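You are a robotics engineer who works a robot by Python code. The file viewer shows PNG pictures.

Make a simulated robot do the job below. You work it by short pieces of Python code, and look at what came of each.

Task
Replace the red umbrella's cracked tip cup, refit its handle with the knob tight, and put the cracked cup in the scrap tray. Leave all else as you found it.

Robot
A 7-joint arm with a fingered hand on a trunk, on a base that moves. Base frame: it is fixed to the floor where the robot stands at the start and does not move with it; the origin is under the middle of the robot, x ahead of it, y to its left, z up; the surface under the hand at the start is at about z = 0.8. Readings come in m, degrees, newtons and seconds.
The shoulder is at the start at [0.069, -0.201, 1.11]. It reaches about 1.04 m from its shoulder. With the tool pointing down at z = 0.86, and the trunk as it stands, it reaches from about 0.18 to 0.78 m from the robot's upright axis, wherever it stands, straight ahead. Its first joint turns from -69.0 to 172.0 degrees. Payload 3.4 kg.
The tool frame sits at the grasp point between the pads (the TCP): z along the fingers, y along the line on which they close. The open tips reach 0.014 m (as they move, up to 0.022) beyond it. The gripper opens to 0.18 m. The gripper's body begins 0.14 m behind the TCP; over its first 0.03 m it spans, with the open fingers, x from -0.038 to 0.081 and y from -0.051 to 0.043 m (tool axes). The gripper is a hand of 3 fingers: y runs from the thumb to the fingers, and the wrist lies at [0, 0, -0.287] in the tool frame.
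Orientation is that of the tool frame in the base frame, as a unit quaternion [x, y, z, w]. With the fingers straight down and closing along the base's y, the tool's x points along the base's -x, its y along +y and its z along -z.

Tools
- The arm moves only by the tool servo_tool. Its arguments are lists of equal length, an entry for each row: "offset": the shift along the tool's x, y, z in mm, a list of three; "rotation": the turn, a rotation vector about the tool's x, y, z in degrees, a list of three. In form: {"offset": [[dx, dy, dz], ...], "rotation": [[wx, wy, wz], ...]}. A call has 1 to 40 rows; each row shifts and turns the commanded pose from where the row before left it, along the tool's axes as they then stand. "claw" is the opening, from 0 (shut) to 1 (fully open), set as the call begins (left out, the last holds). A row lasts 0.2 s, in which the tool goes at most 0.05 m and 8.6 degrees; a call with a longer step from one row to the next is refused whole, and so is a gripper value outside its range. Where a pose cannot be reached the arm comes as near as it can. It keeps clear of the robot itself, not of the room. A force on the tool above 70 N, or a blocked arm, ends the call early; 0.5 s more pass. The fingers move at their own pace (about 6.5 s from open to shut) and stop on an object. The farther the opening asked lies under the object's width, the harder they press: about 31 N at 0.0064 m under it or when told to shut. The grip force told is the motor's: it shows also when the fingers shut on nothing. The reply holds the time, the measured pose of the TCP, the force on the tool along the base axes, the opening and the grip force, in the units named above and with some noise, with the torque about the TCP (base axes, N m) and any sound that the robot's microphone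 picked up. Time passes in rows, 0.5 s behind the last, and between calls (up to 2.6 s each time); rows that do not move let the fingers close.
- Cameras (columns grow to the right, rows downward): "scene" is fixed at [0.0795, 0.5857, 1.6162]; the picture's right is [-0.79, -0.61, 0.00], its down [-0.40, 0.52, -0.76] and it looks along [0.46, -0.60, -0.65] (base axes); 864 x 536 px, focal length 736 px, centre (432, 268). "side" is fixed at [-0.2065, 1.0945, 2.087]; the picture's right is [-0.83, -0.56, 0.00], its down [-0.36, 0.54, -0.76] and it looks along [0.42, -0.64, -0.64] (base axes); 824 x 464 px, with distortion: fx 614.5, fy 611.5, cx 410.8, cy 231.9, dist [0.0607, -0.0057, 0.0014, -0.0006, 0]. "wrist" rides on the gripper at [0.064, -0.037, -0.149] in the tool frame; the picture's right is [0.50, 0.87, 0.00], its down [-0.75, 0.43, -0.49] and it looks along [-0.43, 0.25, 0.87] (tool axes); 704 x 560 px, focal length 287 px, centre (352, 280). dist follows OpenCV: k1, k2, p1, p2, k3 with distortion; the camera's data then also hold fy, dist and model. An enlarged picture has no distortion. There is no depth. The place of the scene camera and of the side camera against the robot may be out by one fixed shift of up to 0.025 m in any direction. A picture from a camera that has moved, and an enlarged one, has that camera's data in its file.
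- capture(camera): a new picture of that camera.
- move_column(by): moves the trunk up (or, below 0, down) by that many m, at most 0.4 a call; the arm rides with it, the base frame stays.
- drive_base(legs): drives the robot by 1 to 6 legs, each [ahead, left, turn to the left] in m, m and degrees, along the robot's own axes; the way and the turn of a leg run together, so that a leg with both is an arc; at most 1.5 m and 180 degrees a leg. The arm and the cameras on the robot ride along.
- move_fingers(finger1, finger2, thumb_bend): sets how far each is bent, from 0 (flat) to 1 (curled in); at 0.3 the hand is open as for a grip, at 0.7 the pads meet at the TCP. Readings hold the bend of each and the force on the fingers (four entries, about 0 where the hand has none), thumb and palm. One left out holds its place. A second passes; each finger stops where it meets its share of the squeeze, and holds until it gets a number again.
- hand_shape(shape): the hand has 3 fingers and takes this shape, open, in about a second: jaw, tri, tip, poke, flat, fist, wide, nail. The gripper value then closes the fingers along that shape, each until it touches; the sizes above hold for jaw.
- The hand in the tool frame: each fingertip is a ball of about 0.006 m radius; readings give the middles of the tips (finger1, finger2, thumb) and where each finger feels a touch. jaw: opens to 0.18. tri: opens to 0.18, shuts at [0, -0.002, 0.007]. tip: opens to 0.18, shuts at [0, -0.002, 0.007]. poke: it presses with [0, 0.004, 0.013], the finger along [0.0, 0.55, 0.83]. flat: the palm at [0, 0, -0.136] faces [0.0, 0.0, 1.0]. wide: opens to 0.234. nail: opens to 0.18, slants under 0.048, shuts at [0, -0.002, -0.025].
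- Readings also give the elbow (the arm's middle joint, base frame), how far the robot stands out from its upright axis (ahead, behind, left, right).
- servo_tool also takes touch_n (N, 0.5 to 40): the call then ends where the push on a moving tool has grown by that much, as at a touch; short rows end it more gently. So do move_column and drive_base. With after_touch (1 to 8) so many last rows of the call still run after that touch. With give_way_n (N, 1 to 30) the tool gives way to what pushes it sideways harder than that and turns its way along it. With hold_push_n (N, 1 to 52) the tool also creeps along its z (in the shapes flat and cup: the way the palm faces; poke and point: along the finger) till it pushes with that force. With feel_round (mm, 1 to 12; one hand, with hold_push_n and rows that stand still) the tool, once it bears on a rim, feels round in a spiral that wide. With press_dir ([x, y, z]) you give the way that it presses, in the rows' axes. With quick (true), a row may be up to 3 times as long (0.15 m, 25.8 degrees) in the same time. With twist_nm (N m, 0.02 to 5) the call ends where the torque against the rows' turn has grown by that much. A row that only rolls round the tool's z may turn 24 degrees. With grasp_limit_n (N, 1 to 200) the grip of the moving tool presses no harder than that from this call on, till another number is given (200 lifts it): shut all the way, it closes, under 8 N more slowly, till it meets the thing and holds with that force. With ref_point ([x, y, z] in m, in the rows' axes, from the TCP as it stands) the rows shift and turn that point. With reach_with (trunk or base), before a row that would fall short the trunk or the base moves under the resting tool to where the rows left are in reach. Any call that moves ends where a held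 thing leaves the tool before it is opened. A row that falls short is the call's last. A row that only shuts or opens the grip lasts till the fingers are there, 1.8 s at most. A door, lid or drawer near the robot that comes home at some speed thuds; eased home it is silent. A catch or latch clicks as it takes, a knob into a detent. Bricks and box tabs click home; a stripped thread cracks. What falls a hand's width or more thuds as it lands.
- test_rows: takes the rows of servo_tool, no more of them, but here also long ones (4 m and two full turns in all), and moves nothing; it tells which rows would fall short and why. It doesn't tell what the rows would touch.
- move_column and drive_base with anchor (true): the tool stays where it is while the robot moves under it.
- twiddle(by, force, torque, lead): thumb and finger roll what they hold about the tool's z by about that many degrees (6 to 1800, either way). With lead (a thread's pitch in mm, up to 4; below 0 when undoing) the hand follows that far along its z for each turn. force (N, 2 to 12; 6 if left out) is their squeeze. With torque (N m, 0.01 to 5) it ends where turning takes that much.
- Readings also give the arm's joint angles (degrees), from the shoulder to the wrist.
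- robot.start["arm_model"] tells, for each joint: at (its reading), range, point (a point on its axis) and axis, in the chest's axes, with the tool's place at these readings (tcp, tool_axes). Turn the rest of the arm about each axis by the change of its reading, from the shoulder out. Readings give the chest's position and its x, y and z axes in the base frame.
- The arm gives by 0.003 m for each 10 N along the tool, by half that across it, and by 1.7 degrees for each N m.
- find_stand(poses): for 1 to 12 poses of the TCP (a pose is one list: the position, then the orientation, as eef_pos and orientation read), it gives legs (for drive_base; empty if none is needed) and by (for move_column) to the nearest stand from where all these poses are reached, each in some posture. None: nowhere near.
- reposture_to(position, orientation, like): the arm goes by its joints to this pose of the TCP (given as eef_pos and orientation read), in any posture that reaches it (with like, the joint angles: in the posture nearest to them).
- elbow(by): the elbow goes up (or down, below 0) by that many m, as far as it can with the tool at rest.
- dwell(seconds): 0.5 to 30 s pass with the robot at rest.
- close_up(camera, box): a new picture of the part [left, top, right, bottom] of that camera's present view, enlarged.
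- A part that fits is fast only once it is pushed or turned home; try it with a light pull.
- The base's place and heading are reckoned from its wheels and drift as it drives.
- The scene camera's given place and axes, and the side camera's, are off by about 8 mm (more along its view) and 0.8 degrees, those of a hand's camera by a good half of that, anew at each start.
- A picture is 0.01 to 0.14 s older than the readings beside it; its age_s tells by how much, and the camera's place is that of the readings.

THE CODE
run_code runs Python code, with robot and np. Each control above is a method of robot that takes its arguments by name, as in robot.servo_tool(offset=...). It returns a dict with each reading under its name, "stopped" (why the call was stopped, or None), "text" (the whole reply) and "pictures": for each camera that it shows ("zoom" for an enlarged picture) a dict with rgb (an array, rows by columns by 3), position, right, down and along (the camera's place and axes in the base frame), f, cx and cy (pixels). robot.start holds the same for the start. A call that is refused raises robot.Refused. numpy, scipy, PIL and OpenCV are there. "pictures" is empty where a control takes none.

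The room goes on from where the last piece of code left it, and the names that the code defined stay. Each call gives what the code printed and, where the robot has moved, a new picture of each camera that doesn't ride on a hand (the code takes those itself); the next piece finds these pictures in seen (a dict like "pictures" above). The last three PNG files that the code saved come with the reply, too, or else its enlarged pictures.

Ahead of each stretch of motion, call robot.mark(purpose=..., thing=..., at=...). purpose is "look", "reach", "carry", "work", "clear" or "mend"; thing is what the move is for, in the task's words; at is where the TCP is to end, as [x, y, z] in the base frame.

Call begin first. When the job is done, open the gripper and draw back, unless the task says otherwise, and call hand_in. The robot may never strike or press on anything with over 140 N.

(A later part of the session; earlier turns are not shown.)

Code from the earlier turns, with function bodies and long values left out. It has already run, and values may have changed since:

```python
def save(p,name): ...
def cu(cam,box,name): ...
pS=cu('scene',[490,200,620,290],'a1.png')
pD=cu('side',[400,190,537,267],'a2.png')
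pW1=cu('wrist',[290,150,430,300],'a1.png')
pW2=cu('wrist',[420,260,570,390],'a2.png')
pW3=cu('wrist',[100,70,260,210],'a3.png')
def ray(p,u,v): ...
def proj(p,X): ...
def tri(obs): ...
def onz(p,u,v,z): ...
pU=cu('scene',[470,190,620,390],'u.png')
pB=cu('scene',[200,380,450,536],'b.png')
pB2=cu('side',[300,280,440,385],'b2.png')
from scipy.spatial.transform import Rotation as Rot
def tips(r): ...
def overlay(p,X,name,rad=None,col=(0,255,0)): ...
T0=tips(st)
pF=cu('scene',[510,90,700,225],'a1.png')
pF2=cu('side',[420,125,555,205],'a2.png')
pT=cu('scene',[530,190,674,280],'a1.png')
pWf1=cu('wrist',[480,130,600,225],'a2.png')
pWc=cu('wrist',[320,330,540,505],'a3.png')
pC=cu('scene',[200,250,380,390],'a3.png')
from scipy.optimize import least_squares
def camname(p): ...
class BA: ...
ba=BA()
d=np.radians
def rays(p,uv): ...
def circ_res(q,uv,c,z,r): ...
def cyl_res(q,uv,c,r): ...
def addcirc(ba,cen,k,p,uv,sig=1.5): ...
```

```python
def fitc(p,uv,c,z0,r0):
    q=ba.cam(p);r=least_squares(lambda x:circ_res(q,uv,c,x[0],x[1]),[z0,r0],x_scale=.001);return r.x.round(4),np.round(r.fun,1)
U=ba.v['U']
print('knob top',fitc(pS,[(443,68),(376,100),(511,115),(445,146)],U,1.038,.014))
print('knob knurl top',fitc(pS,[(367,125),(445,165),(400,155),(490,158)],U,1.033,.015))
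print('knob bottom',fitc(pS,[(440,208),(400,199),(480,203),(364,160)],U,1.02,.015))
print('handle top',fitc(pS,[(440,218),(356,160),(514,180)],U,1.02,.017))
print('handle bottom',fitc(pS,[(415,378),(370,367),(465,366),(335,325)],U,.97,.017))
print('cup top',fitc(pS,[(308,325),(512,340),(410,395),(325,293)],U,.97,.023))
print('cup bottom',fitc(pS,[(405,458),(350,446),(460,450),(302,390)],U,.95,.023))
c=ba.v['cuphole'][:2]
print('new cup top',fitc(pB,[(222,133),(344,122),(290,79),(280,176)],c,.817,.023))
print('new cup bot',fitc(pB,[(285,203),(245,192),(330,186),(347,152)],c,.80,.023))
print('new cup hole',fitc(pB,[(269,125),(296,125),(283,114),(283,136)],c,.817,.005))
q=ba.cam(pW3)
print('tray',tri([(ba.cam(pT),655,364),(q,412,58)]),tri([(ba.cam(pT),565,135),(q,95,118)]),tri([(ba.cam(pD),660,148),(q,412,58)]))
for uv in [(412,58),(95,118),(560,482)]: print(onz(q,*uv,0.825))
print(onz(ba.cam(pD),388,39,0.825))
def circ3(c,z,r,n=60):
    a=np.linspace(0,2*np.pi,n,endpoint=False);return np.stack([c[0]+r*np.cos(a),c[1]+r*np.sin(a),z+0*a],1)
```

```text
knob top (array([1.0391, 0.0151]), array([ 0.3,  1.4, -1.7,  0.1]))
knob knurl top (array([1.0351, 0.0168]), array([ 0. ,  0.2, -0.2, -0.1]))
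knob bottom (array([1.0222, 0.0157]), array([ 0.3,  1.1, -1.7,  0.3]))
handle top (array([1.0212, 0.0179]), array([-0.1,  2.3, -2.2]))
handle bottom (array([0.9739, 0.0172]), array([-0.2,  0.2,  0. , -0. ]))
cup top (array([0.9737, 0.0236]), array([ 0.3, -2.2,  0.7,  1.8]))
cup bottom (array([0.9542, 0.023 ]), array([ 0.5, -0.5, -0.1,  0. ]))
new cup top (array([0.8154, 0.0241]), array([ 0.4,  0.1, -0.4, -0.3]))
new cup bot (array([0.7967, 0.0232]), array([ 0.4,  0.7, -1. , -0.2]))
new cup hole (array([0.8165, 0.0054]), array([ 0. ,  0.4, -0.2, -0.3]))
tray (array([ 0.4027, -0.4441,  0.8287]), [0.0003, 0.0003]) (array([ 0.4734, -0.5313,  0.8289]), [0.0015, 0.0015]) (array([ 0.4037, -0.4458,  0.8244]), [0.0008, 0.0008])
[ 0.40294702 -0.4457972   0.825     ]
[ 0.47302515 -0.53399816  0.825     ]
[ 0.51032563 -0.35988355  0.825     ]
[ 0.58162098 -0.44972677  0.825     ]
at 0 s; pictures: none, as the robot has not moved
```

```python
last=robot.start
LOG=[]
def show(r,full=False):
    global last
    if 'eef_pos' in r: last=r
    LOG.append(r)
    if full: print(r['text']);return r
    print('t',r.get('time'),'stop',r.get('stopped'),'pos',r.get('eef_pos'),'q',r.get('orientation'),'F',r.get('force'),'T',r.get('ft_torque'),'w',r.get('grip_width'),'gf',r.get('grasp_force'),'ff',r.get('finger forces'),'tips',r.get('fingertips'),'j',r.get('joint angles'))
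    ex={k:v for k,v in r.items() if k not in robot.start}
    if ex: print('  extra',ex)
    return r
RD=Rot.from_quat([0,1,0,0])
def yawR(y): return Rot.from_euler('z',y,degrees=True)*RD
def rows_for(P,Rs,p0=None,R0=None):
    p=np.array(last['eef_pos'] if p0 is None else p0,float);R=Rot.from_quat(last['orientation']) if R0 is None else R0
    off=[];rot=[]
    for pn,Rn in zip(P,Rs):
        off.append((R.inv().apply(np.array(pn)-p)*1000).tolist());rot.append(np.degrees((R.inv()*Rn).as_rotvec()).tolist());p=np.array(pn);R=Rn
    return off,rot
def path(way,Rt=None,n=None,vmax=0.03,blend=0.03):
    # smooth path from the present pose through rounded way points, eased at both ends
    p0=np.array(last['eef_pos'],float);R0=Rot.from_quat(last['orientation']);Rt=R0 if Rt is None else Rt
    W=[p0]+[np.array(w,float) for w in way];pts=[W[0]]
    for i in range(1,len(W)-1):
        a=W[i-1]-W[i];b=W[i+1]-W[i];la=np.linalg.norm(a);lb=np.linalg.norm(b)
        bl=blend[i-1] if np.ndim(blend) else blend
        A=W[i]+a/la*min(bl,la*(1 if i==1 else .5));B=W[i]+b/lb*min(bl,lb*(1 if i==len(W)-2 else .5))
        for t in np.linspace(0,1,12): pts.append((1-t)**2*A+2*t*(1-t)*W[i]+t*t*B)
    pts.append(W[-1]);pts=np.array(pts);s=np.r_[0,np.cumsum(np.linalg.norm(np.diff(pts,axis=0),axis=1))]
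    rv=(R0.inv()*Rt).as_rotvec()
    if n is None: n=int(min(40,max(3,np.ceil(s[-1]*1.57/vmax),np.ceil(np.degrees(np.linalg.norm(rv))*1.57/8))))
    u=(1-np.cos(np.pi*np.arange(1,n+1)/n))/2
    P=np.stack([np.interp(u*s[-1],s,pts[:,k]) for k in range(3)],1)
    return rows_for(P,[R0*Rot.from_rotvec(rv*x) for x in u])
def go(way,Rt=None,n=None,vmax=0.03,blend=0.03,full=False,still=0,**kw):
    off,rot=path(way,Rt,n,vmax,blend)
    off+=[[0,0,0]]*still;rot+=[[0,0,0]]*still
    return show(robot.servo_tool(offset=off,rotation=rot,**kw),full)
robot.mark(purpose='reach',thing='knob',at=[U[0],U[1],1.04])
show(robot.hand_shape(shape='tip'))
r=go([[U[0],U[1],1.105],[U[0],U[1],1.072]],RD,n=22,claw=0.28,full=True)
r=robot.capture(camera='wrist');print(r.keys());pW=r['pictures']['wrist'];save(pW,'a1.png')
```

```text
t 0.9 stop None pos [0.3928, -0.2065, 1.1271] q [0.0, 1.0, 0.001, -0.001] F [-0.2, -0.5, 0.1] T [0.0, 0.0, -0.05] w 0.1799 gf 0.0 ff [0.0, 0.0, 0.0, 0.0, 0.0, 0.0] tips [[0.0827, 0.0474, 0.0066], [-0.0826, 0.0479, 0.0075], [0.0002, -0.0959, 0.0073]] j [10.2, 146.4, 18.3, 111.6, -31.8, 82.4, 116.8]
time: 8.4
eef_pos: [0.436, -0.1713, 1.0739]
orientation: [0.0, 1.0, 0.001, -0.001]
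force: [-0.3, 0.2, -0.2]
ft_torque: [-0.01, -0.04, 0.02]
grip_width: 0.049
grasp_force: 0.0
shape: tip
bend: [0.59, 0.59, 0.59]
finger forces: [0.0, 0.0, 0.0, 0.0, 0.1, 0.0]
fingertips: [[0.0266, 0.0159, 0.0085], [-0.0273, 0.0159, 0.0079], [0.0, -0.0315, 0.0073]]
joint angles: [-10.7, 139.2, 38.6, 109.5, -44.5, 82.5, 132.0]
elbow: [0.1962, -0.4361, 1.385]
joints allow a turn about the tool's z of: [50.0, -320.0]
trunk travel left (down, up): [-0.219, 0.323]
robot x, y, heading: [0.0016, 0.0008, 0.2]
stands out: [0.531, 0.256, 0.239, 0.529]
chest position: [0.0525, -0.0047, 1.1121]
chest axes: [[0.986, 0.0007, -0.1667], [0.0, 1.0, 0.0042], [0.1667, -0.0042, 0.986]]
dict_keys(['stopped', 'text', 'taken', 'pictures'])
at 8 s; pictures: scene, side, a1.png
```

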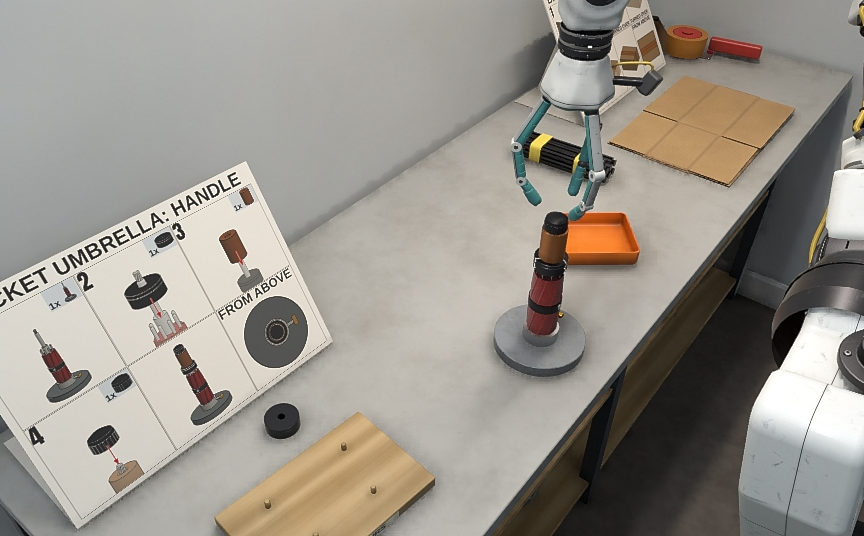

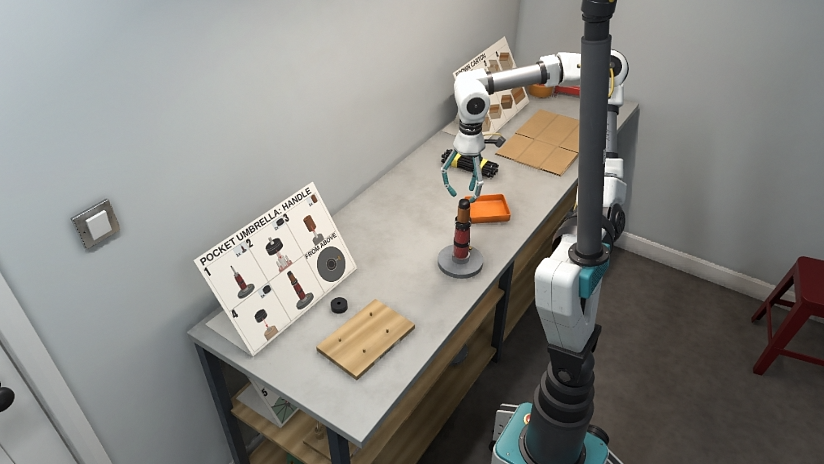

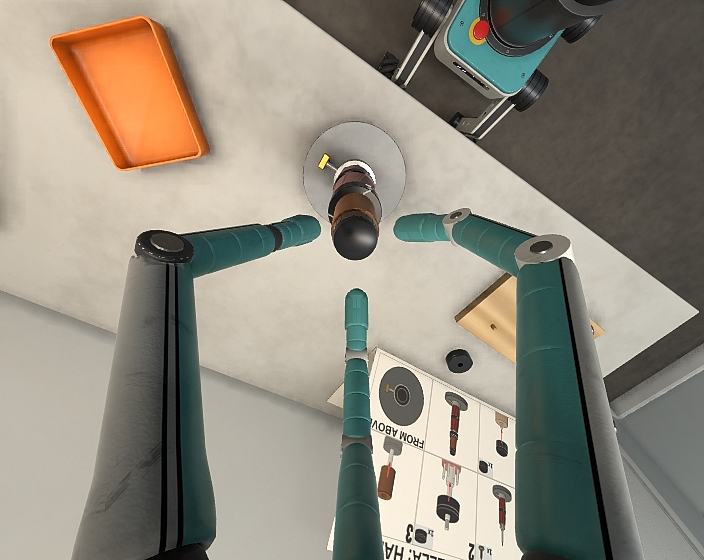

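```python
print({k:v for k,v in pW.items() if k!='rgb'})
r1=last;T1=tips(r1)
pW4=cu('wrist',[280,170,430,310],'a1.png');overlay(ba.cam(pW4),T1,'a1.png',0.006)
pS2=cu('scene',[490,165,634,255],'a2.png');overlay(ba.cam(pS2),T1,'a2.png',0.006)
pW5=cu('wrist',[360,265,530,400],'a3.png')
print({k:v for k,v in pW4.items() if k!='rgb'})
print(proj(ba.cam(pW4),ba.v['ktop']),proj(ba.cam(pW5),np.array([ba.v[k] for k in ('cuphole','peg0','bc0','bc1','card0')])))
```

```text
{'position': array([ 0.3726, -0.2107,  1.2226]), 'right': array([-0.5007,  0.8656,  0.005 ]), 'down': array([0.7552, 0.434 , 0.4914]), 'along': array([ 0.4231,  0.2498, -0.8709]), 'f': 287.2, 'cx': 352.0, 'cy': 280.0, 'age_s': 0.052}
{'position': array([ 0.3726, -0.2107,  1.2226]), 'right': array([-0.5007,  0.8656,  0.005 ]), 'down': array([0.7552, 0.434 , 0.4914]), 'along': array([ 0.4231,  0.2498, -0.8709]), 'f': 1148.6, 'cx': 340.0, 'cy': 440.0, 'age_s': 0.052}
[[355.57826939 282.40929325]] [[416.38797879 414.41144387]
 [558.81665025 266.94971485]
 [401.93748444 238.65229362]
 [693.90166274  -8.6883351 ]
 [ 83.52641623 362.59720053]]
at 8 s; pictures: a1.png, a2.png, a3.png
```

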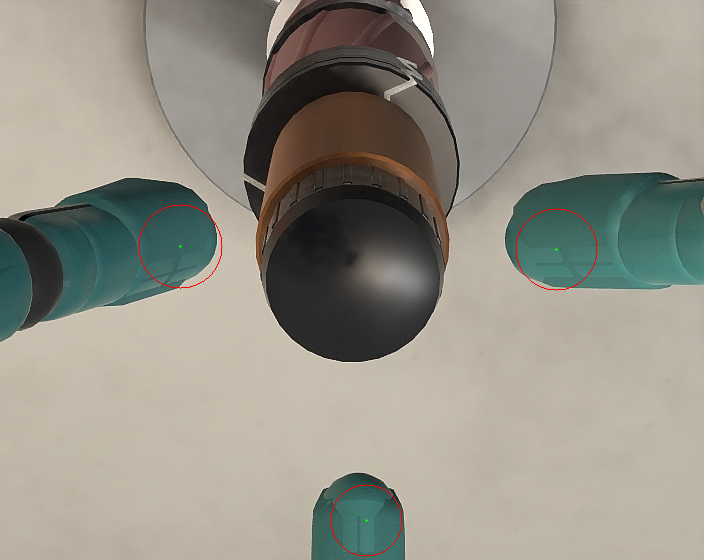

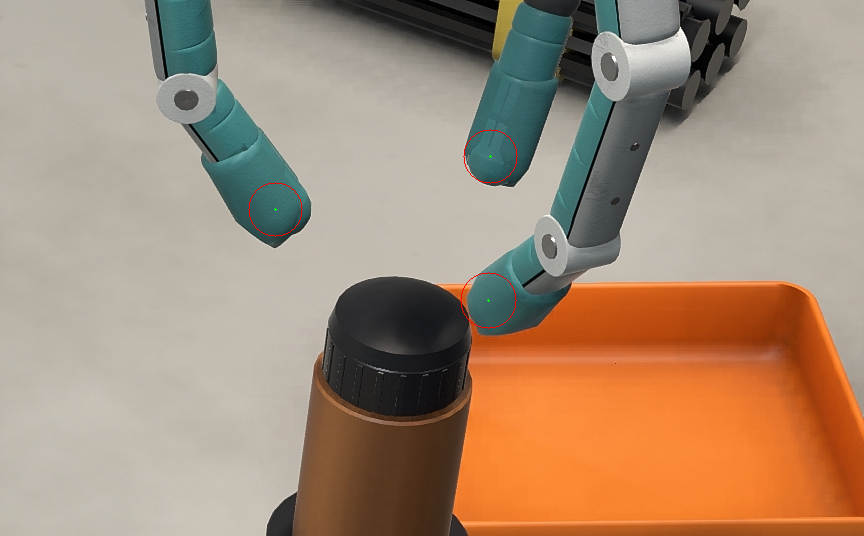

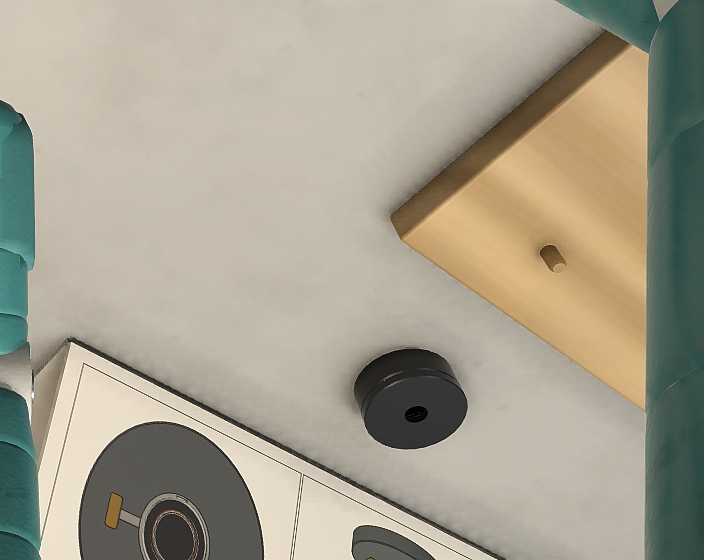

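```python
ba.known(T1[0],pW4,546,241,3);ba.known(T1[1],pW4,358.5,510,3);ba.known(T1[2],pW4,176,238,3)
ba.known(T1[0],pS2,496,302,3);ba.known(T1[1],pS2,284,210,3);ba.known(T1[2],pS2,493,159,3)
ba.pt('cuphole',[(pW5,416,414)],1);ba.pt('peg0',[(pW5,559,267)],1);ba.pt('bc0',[(pW5,401,238)],2);ba.pt('card0',[(pW5,84,363)],1.5)
ba.add('knobtop',[1.039,.015]);ba.add('cuptop',[.974,.0236]);ba.add('htop',[1.021,.0179]);ba.add('hbot',[.974,.0172])
addcirc(ba,'U','knobtop',pS,[(443,68),(375,103),(511,115),(445,146)],2)
addcirc(ba,'U','knobtop',pW4,[(355,362),(266,277),(441,280),(355,197)],2)
addcirc(ba,'U','cuptop',pS,[(308,325),(512,340),(410,395),(325,293)],2)
addcirc(ba,'U','cuptop',pW4,[(244,165),(458,168),(352,62)],2)
addcirc(ba,'U','hbot',pS,[(415,378),(370,367),(465,366),(335,325)],2)
addcirc(ba,'U','hbot',pW4,[(352,92)],2)
ba.solve()
```

```text
code10:33: RuntimeWarning: invalid value encountered in sqrt
  s.v=un(r.x); s.sd=un(np.sqrt(np.diag(np.linalg.pinv(r.jac.T@r.jac))))
shift [ 0.0039 -0.0125  0.0084] +- [0.0057 0.0069 0.0067]
scene [-0.0008  0.0002  0.0047  0.0115  0.0069 -0.01  ] +- [0.0043 0.0044 0.0058 0.0044 0.0035 0.0025]
side [ 0.0013 -0.0021 -0.0032  0.003   0.0046  0.0043] +- [0.0045 0.0047 0.0062 0.0039 0.0037 0.0031]
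wrist [ 0.0004  0.0041 -0.0018  0.0011 -0.0109 -0.0048] +- [0.0004 0.0004 0.0011 0.0014 0.0016 0.0032]
ktop [ 0.438  -0.1713  1.0395] +- [0.0004 0.0004 0.0008]
cuphole [0.634  0.1822 0.8168] +- [0.0016 0.0019 0.0018]
peg0 [0.5307 0.1682 0.8265] +- [0.0013 0.0017 0.0017]
peg1 [0.4578 0.193  0.8266] +- [0.0013 0.0017 0.0017]
peg2 [0.5461 0.2878 0.8265] +- [0.0017 0.0022 0.0017]
peg3 [0.4691 0.2823 0.8266] +- [0.0016 0.0022 0.0017]
bc0 [0.5579 0.11   0.8146] +- [0.0013 0.0015 0.0018]
bc1 [0.41   0.1288 0.8146] +- [0.0012 0.0016 0.0018]
bc2 [0.5866 0.3378 0.8145] +- [0.002  0.0025 0.0018]
card0 [0.6919 0.0339 0.8089] +- [0.0016 0.0014 0.002 ]
card1 [0.7651 0.1648 0.9237] +- [0.0023 0.0021 0.0017]
U [ 0.438  -0.1714] +- [0.0003 0.0003]
stand [0.8174 0.0698] +- [0.0017 0.0004]
knobtop [1.0397 0.0152] +- [0.0006 0.0002]
cuptop [0.9742 0.0238] +- [0.0009 0.0002]
htop [ 1.0359 -0.0057] +- [nan  0.]
hbot [0.9749 0.0177] +- [0.0009 0.0004]
[('known', 0.6), ('known', 0.5), ('known', 0.4), ('known', 0.6), ('known', 0.5), ('ktop:sc', 0.2), ('ktop:wr', 0.3), ('ktop:si', 0.2), ('cuphole:sc', 0.4), ('cuphole:wr', 0.4), ('cuphole:si', 0.6), ('peg0:sc', 0.1), ('peg0:wr', 0.9), ('peg0:si', 0.5), ('peg1:sc', 0.5), ('peg1:wr', 0.4), ('peg1:si', 0.4), ('peg2:sc', 0.1), ('peg2:wr', 0.4), ('peg2:si', 0.2), ('peg3:sc', 0.5), ('peg3:wr', 0.4), ('peg3:si', 0.3), ('bc0:sc', 0.5), ('bc0:wr', 0.3), ('bc0:si', 0.7), ('bc1:sc', 0.2), ('bc1:wr', 0.3), ('bc1:si', 0.5), ('bc2:sc', 0.2), ('bc2:wr', 0.3), ('bc2:si', 0.1), ('card0:sc', 0.4), ('card0:wr', 0.5), ('card1:sc', 0.1), ('card1:wr', 0.2), ('flat', 0.4), ('axis', 0.0), ('stand:sc', 2.4), ('stand:wr', 1.9), ('known', 0.5), ('known', 0.5), ('known', 0.7), ('known', 0.8), ('known', 1.1), ('known', 0.6), ('cuphole:wr', 0.2), ('peg0:wr', 0.4), ('bc0:wr', 0.2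), ('card0:wr', 0.2), ('knobtop:sc', 0.5), ('knobtop:wr', 0.3), ('cuptop:sc', 0.9), ('cuptop:wr', 1.1), ('hbot:sc', 0.7), ('hbot:wr', 0.5)]
at 8 s; pictures: none, as the robot has not moved
```

```python
del ba.v['htop']
U=ba.v['U'].copy()
robot.mark(purpose='reach',thing='knob',at=[U[0],U[1],1.039])
r=go([[U[0],U[1],1.039]],RD,n=7,claw=0.235,full=True)
p=cu('wrist',[280,170,430,310],'a1.png');print(p['position'])
p=cu('scene',[490,190,634,280],'a2.png')
```

```text
time: 10.2
eef_pos: [0.4388, -0.1717, 1.0391]
orientation: [-0.001, 1.0, -0.002, 0.001]
force: [0.8, -0.3, 0.3]
ft_torque: [-0.01, 0.03, -0.02]
grip_width: 0.043
grasp_force: 0.1
shape: tip
bend: [0.61, 0.61, 0.61]
finger forces: [0.1, 0.0, 0.1, 0.0, 0.0, 0.0]
fingertips: [[0.0237, 0.0137, 0.007], [-0.0234, 0.0144, 0.0069], [-0.0002, -0.0268, 0.0071]]
joint angles: [-13.3, 138.7, 37.7, 112.4, -47.6, 78.4, 133.8]
elbow: [0.2087, -0.4411, 1.3794]
joints allow a turn about the tool's z of: [40.0, -320.0]
trunk travel left (down, up): [-0.219, 0.323]
robot x, y, heading: [0.0016, 0.0008, 0.2]
stands out: [0.536, 0.256, 0.239, 0.532]
chest position: [0.0524, -0.0047, 1.1126]
chest axes: [[0.9861, 0.0007, -0.166], [0.0, 1.0, 0.0042], [0.166, -0.0042, 0.9861]]
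[ 0.3754 -0.2095  1.187 ]
at 10 s; pictures: scene, side, a1.png, a2.png
```

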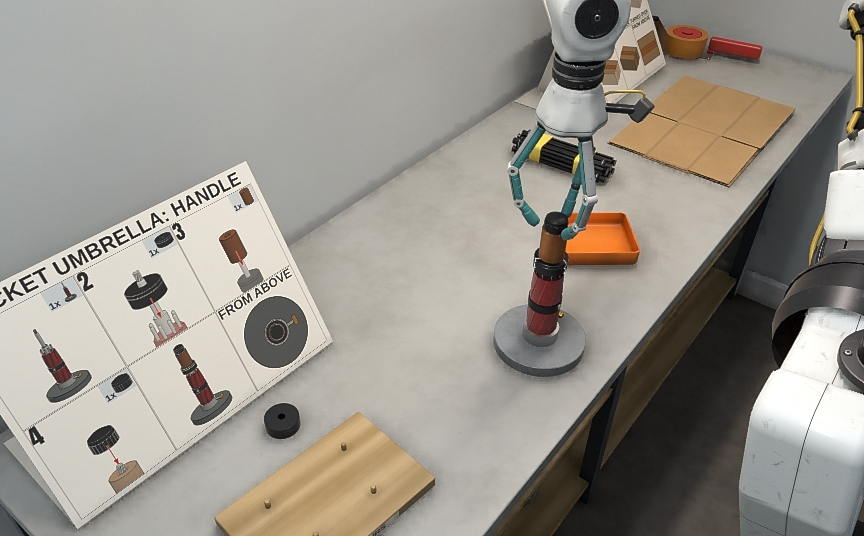

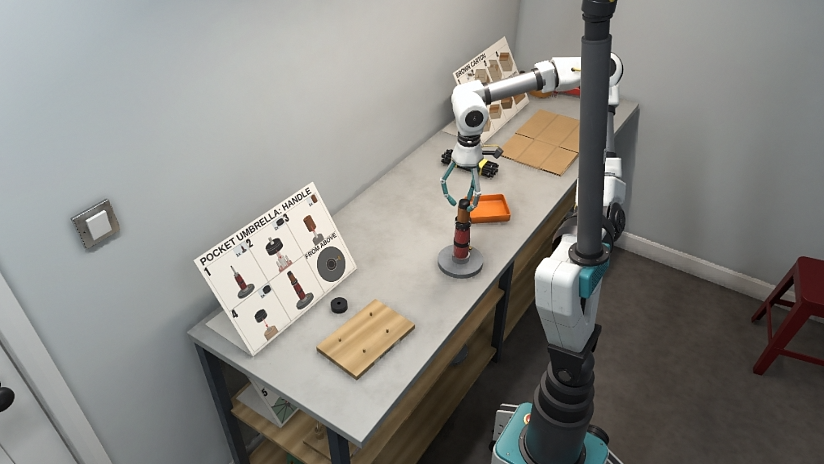

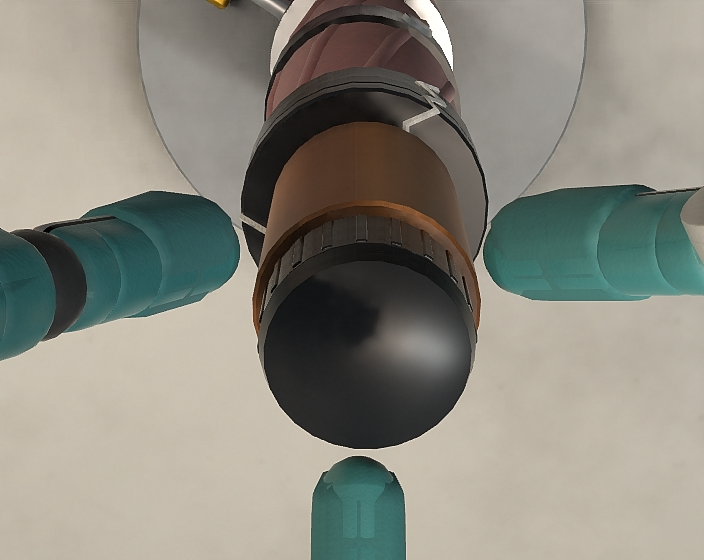

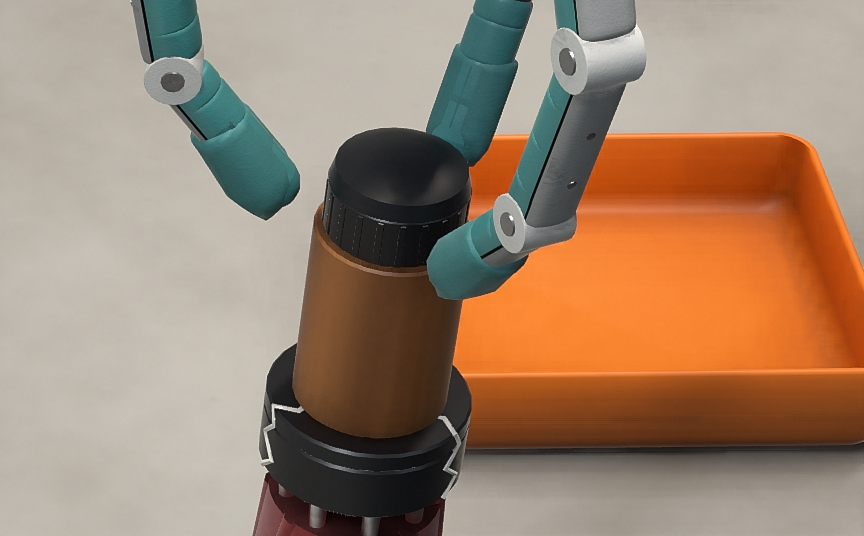

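```python
robot.mark(purpose='work',thing='knob',at=[U[0],U[1],1.038])
off,rot=path([[U[0],U[1],1.038]],RD,n=2)
r=show(robot.servo_tool(offset=off+[[0,0,0]]*4,rotation=rot+[[0,0,0]]*4,claw=0,grasp_limit_n=25),True)
p=cu('wrist',[280,170,430,310],'a1.png');print(p['position'])
p=cu('scene',[490,190,634,280],'a2.png')
```

```text
time: 12.1
eef_pos: [0.4384, -0.1723, 1.0377]
orientation: [-0.002, 1.0, -0.001, 0.001]
force: [1.8, -0.2, -0.4]
mean force: [0.96, -0.8, 0.13]
ft_torque: [0.02, -0.03, 0.06]
grip_width: 0.0294
grasp_force: 24.8
shape: tip
bend: [0.64, 0.65, 0.63]
finger forces: [22.1, 20.4, 0.0, 0.0, 23.7, 0.0]
fingertips: [[0.0165, 0.01, 0.0072], [-0.0151, 0.0086, 0.0062], [0.0008, -0.0193, 0.0065]]
touch: [[0.0136, 0.0078, 0.0076], [-0.0116, 0.0067, 0.0056], [0.0014, -0.016, 0.0057]]
joint angles: [-13.4, 138.8, 37.7, 112.6, -47.7, 78.2, 133.9]
elbow: [0.2087, -0.4411, 1.3794]
joints allow a turn about the tool's z of: [40.0, -320.0]
trunk travel left (down, up): [-0.219, 0.323]
robot x, y, heading: [0.0016, 0.0008, 0.2]
stands out: [0.536, 0.256, 0.239, 0.532]
chest position: [0.0529, -0.005, 1.1126]
chest axes: [[0.986, 0.0007, -0.1665], [0.0, 1.0, 0.0045], [0.1665, -0.0045, 0.986]]
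[ 0.3742 -0.2099  1.1857]
at 12 s; pictures: scene, side, a1.png, a2.png
```

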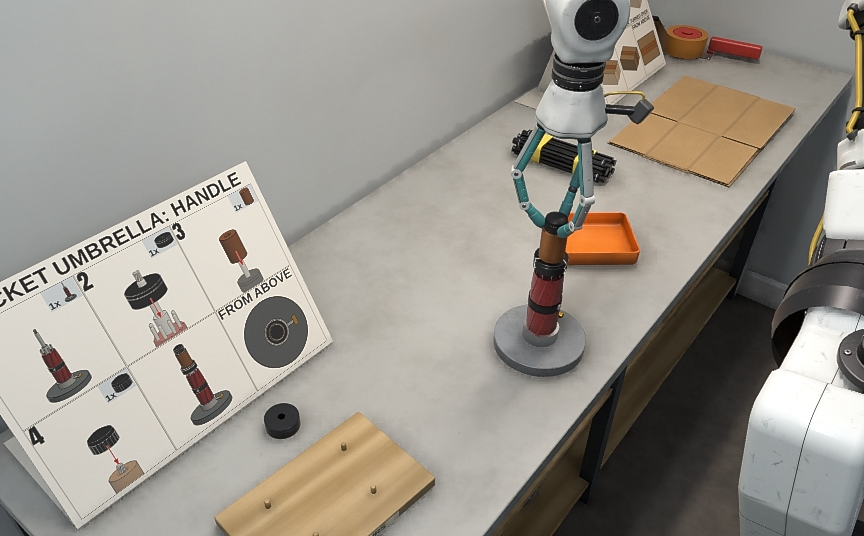

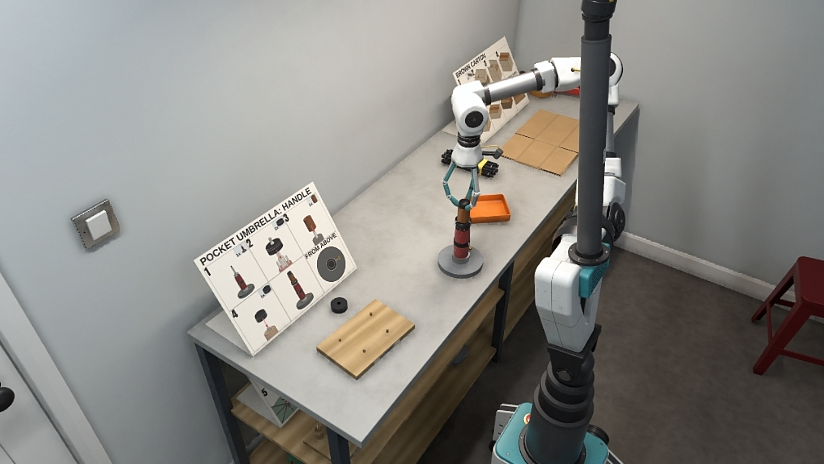

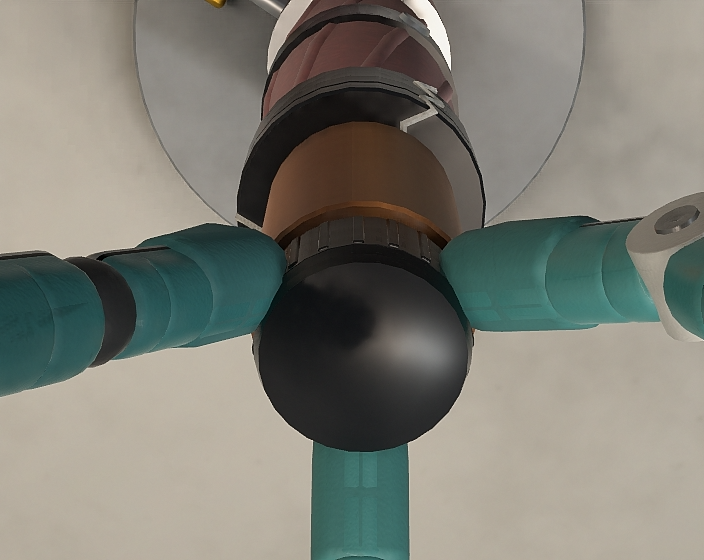

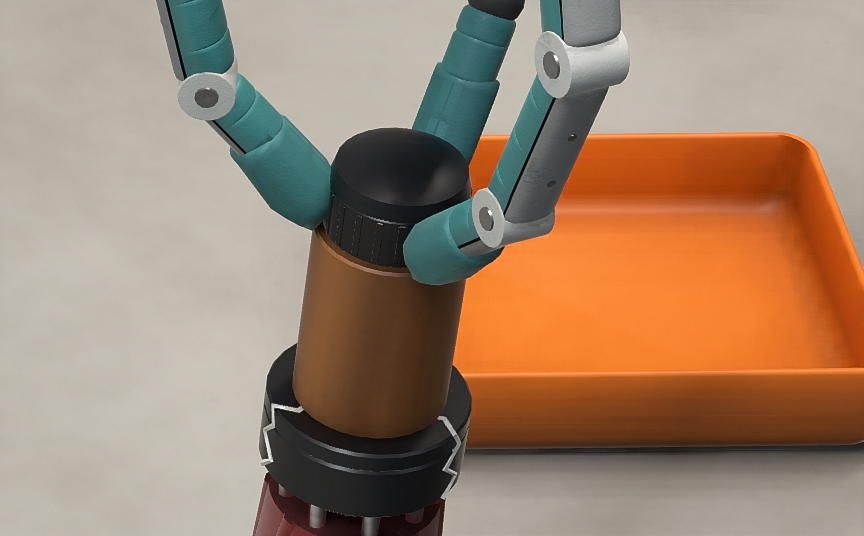

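```python
def cen3(P):
    P=np.array(P)[:,:2];A=2*(P[1:]-P[0]);b=(P[1:]**2).sum(1)-(P[0]**2).sum();c=np.linalg.solve(A,b);return c,np.linalg.norm(P[0]-c)
def gc(r):
    c,rad=cen3(tips(r));ct,_=cen3(r['fingertips']);print('  grip centre',c.round(4),'r',round(rad,4),'in tool',ct.round(4),'tip z',tips(r)[:,2].mean().round(4));return c
gc(last)
robot.mark(purpose='work',thing='knob',at=[U[0],U[1],1.038])
for a in (4,6,10):
    r=show(robot.servo_tool(offset=[[0,0,0]]*2,rotation=[[0,0,-a/2]]*2,twist_nm=1.0));gc(r)
    if r['stopped']:break
p=cu('wrist',[280,170,430,310],'a1.png')
p=cu('scene',[490,190,634,280],'a2.png')
```

```text
grip centre [ 0.4373 -0.1729] r 0.0187 in tool [ 0.0011 -0.0006] tip z 1.0311
t 13.2 stop None pos [0.4383, -0.1719, 1.0379] q [-0.032, 0.999, 0.001, 0.0] F [-0.6, -0.9, -0.1] T [-0.01, 0.0, -0.04] w 0.0287 gf 22.6 ff [16.4, 15.1, 0.0, 0.0, 17.1, 0.0] tips [[0.0165, 0.01, 0.0072], [-0.0167, 0.008, 0.0071], [0.0008, -0.0193, 0.0065]] j [-13.9, 138.4, 38.4, 112.4, -47.8, 78.5, 130.3]
  extra {'touch': [[0.0143, 0.0089, 0.0073], [-0.0128, 0.0071, 0.0071], [0.0014, -0.0155, 0.0061]], "joints allow a turn about the tool's z of": [50.0, -320.0]}
  grip centre [ 0.4379 -0.1722] r 0.019 in tool [ 0.0005 -0.0003] tip z 1.031
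t 14.7 stop None pos [0.4385, -0.1718, 1.0378] q [-0.083, 0.997, 0.002, -0.001] F [2.1, -0.5, -0.2] T [0.04, -0.02, -0.03] w 0.0289 gf 24.9 ff [23.3, 20.9, 0.0, 0.0, 24.4, 0.0] tips [[0.0165, 0.01, 0.0072], [-0.0152, 0.0089, 0.0054], [0.0008, -0.0193, 0.0065]] j [-14.6, 137.9, 39.3, 112.3, -48.3, 79.0, 125.1]
  extra {'touch': [[0.0143, 0.008, 0.0067], [-0.0113, 0.0075, 0.0058], [0.0009, -0.0159, 0.0062]], "joints allow a turn about the tool's z of": [50.0, -310.0]}
  grip centre [ 0.4376 -0.1725] r 0.0188 in tool [ 0.001  -0.0005] tip z 1.0314
t 15.7 stop None pos [0.4383, -0.1702, 1.0368] q [-0.172, 0.985, 0.002, -0.001] F [2.4, 1.3, -0.6] T [0.02, 0.0, -0.02] w 0.0288 gf 25.0 ff [23.6, 21.4, 0.1, 0.0, 24.5, 0.1] tips [[0.0173, 0.009, 0.007], [-0.0152, 0.0089, 0.0054], [0.0008, -0.0193, 0.0065]] j [-15.6, 137.1, 40.9, 112.3, -49.1, 80.0, 115.7]
  extra {'touch': [[0.0136, 0.007, 0.0068], [-0.012, 0.0066, 0.0059], [0.0012, -0.016, 0.0061]], "joints allow a turn about the tool's z of": [60.0, -300.0]}
  grip centre [ 0.4374 -0.171 ] r 0.0188 in tool [ 0.0011 -0.0005] tip z 1.0305
at 16 s; pictures: scene, side, a1.png, a2.png
```

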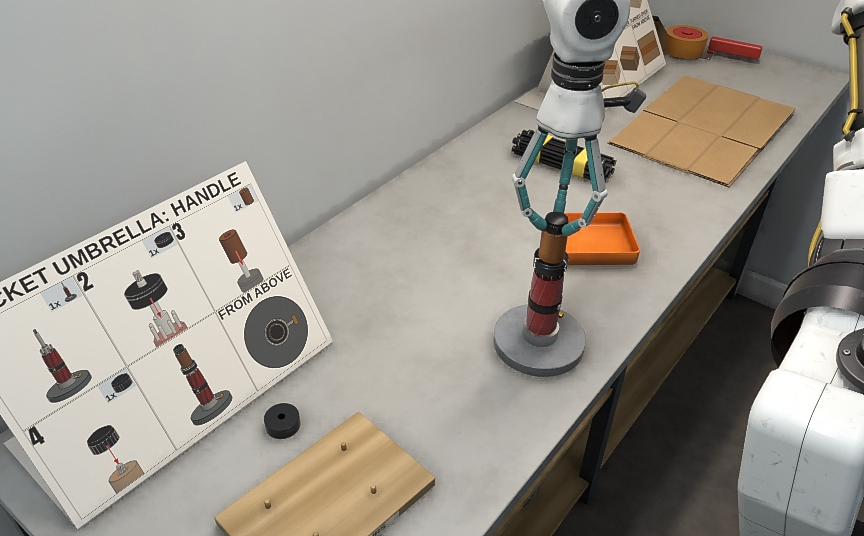

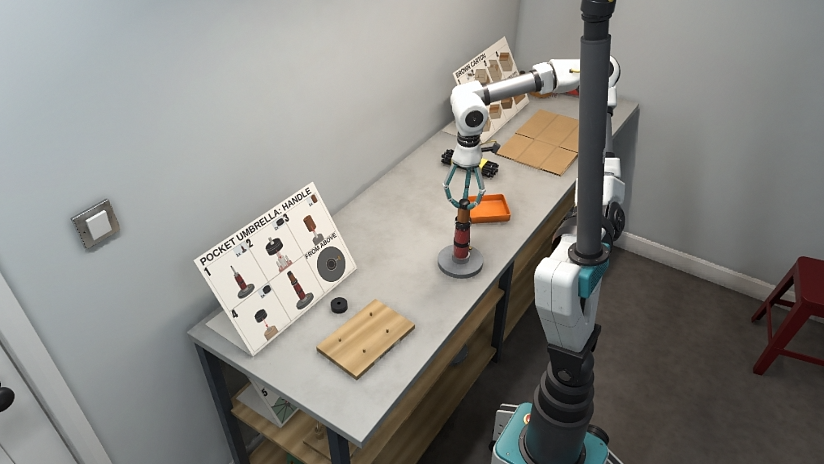

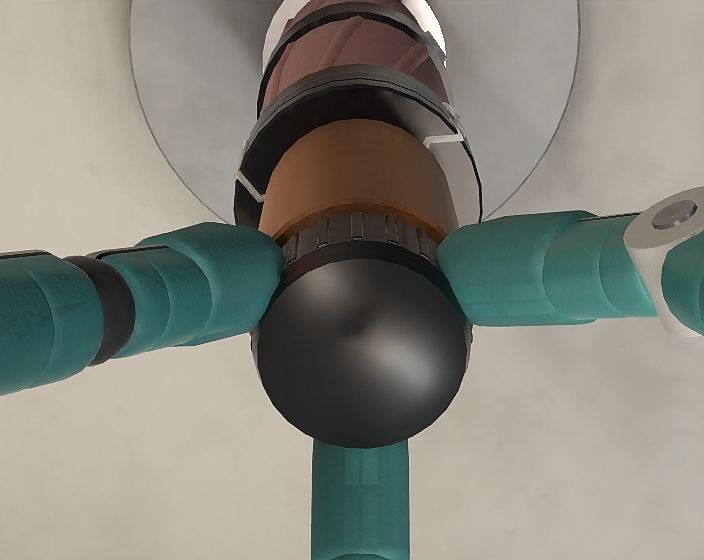

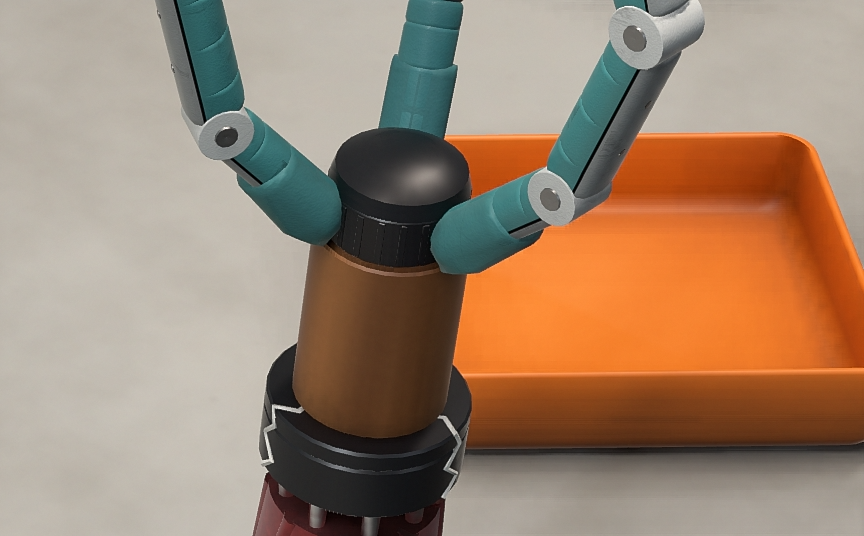

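```python
robot.mark(purpose='work',thing='knob',at=[U[0],U[1],1.042])
r=show(robot.twiddle(by=-720,force=6,lead=-1.25),True);gc(r)
p=cu('wrist',[280,170,430,310],'a1.png')
p=cu('scene',[490,190,634,280],'a2.png')
```

```text
time: 62.7
eef_pos: [0.4373, -0.1718, 1.0406]
orientation: [0.985, 0.171, 0.002, -0.005]
force: [0.5, 0.7, -0.6]
mean force: [0.24, -0.38, -0.39]
ft_torque: [0.01, -0.02, -0.02]
grip_width: 0.0382
grasp_force: 0.1
shape: tip
bend: [0.62, 0.62, 0.61]
finger forces: [0.0, 0.1, 0.1, 0.1, 0.0, 0.1]
fingertips: [[0.0221, 0.013, 0.0072], [-0.0204, 0.0116, 0.0062], [0.0001, -0.0252, 0.0065]]
joint angles: [-14.5, 137.3, 39.7, 112.3, -48.3, 79.4, -65.1]
elbow: [0.2114, -0.449, 1.3707]
trunk travel left (down, up): [-0.219, 0.323]
robot x, y, heading: [0.0016, 0.0008, 0.2]
stands out: [0.536, 0.256, 0.239, 0.539]
chest position: [0.052, -0.0055, 1.1132]
chest axes: [[0.9861, 0.0007, -0.166], [0.0, 1.0, 0.0044], [0.166, -0.0043, 0.9861]]
fingers rolled: -720.0
strokes: 5
  grip centre [ 0.4384 -0.1709] r 0.0248 in tool [ 0.0013 -0.0004] tip z 1.034
at 63 s; pictures: scene, side, a1.png, a2.png
```

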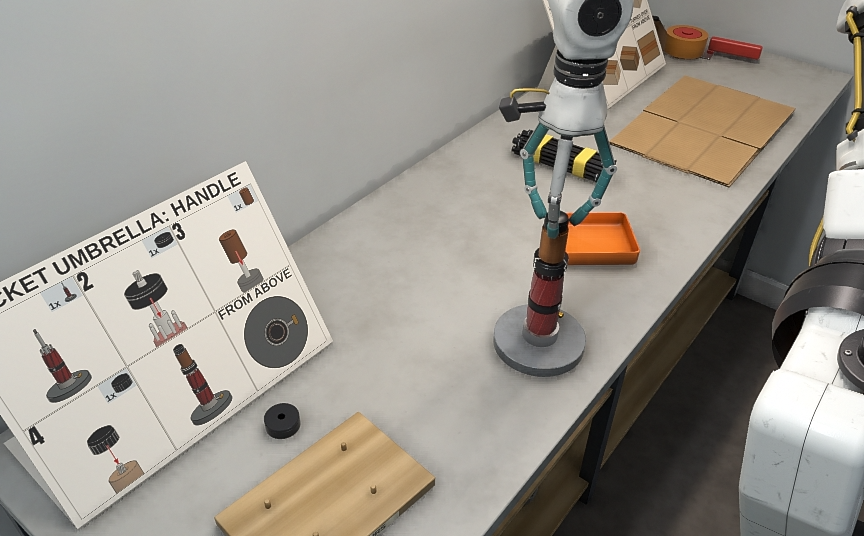

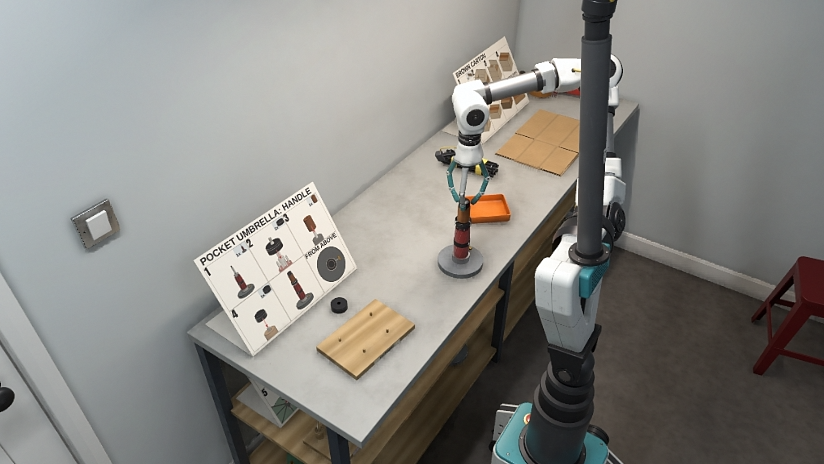

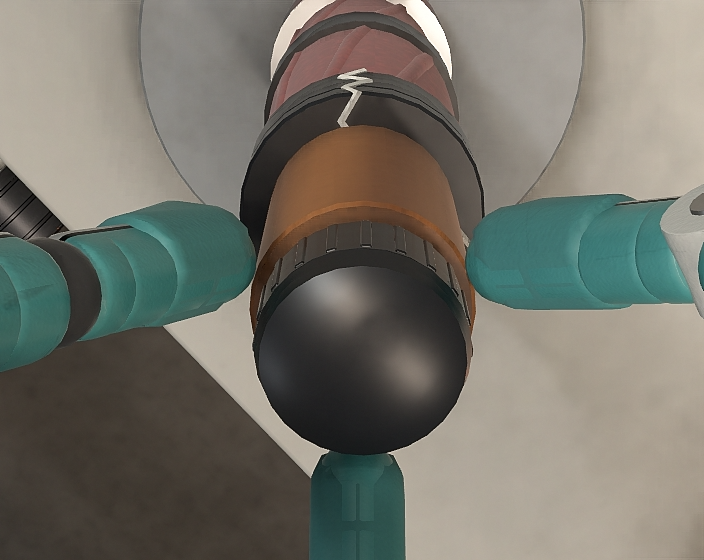

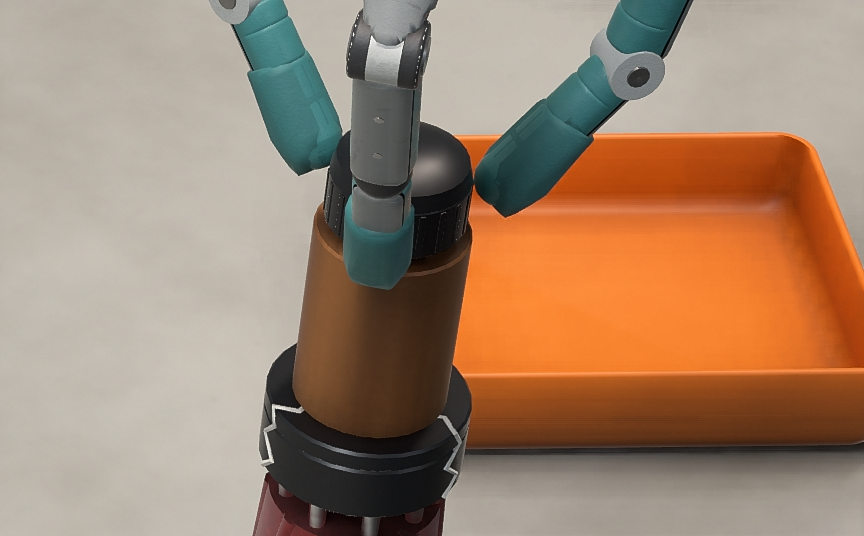

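```python
pW6=cu('wrist',[280,170,430,310],'a1.png');r6=last
pW6b=robot.capture(camera='wrist')['pictures']['wrist'];save(pW6b,'a3.png')
robot.mark(purpose='work',thing='knob',at=[U[0],U[1],1.047])
r=show(robot.twiddle(by=-1800,force=6,lead=-1.25),True);gc(r)
p=cu('wrist',[280,170,430,310],'a1.png')
p=cu('scene',[490,190,634,280],'a2.png')
```

```text
time: 114.6
eef_pos: [0.4361, -0.1708, 1.0487]
orientation: [0.505, 0.863, 0.002, 0.0]
force: [-0.3, 0.4, 0.0]
ft_torque: [-0.01, -0.02, 0.02]
grip_width: 0.0293
grasp_force: 4.2
shape: tip
bend: [0.64, 0.64, 0.63]
finger forces: [4.1, 3.5, 0.0, 0.0, 3.2, 0.1]
fingertips: [[0.017, 0.0098, 0.0063], [-0.0182, 0.0099, 0.0064], [0.0002, -0.0202, 0.0069]]
touch: [[0.0127, 0.0095, 0.0068], [-0.0138, 0.0084, 0.0063], [0.0, -0.0148, 0.0063]]
joint angles: [-25.8, 131.8, 56.3, 110.7, -55.0, 88.8, -157.8]
elbow: [0.2398, -0.468, 1.3244]
trunk travel left (down, up): [-0.22, 0.323]
robot x, y, heading: [0.0016, 0.0008, 0.2]
stands out: [0.537, 0.256, 0.239, 0.559]
chest position: [0.0521, -0.0055, 1.1131]
chest axes: [[0.9861, 0.0007, -0.1661], [0.0, 1.0, 0.0043], [0.1661, -0.0043, 0.9861]]
fingers rolled: -820.0
strokes: 6
stopped: it has come off its thread and is still held
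  grip centre [ 0.4364 -0.1713] r 0.0202 in tool [-0.0006 -0.    ] tip z 1.0422
at 115 s; pictures: scene, side, a3.png, a1.png, a2.png
```

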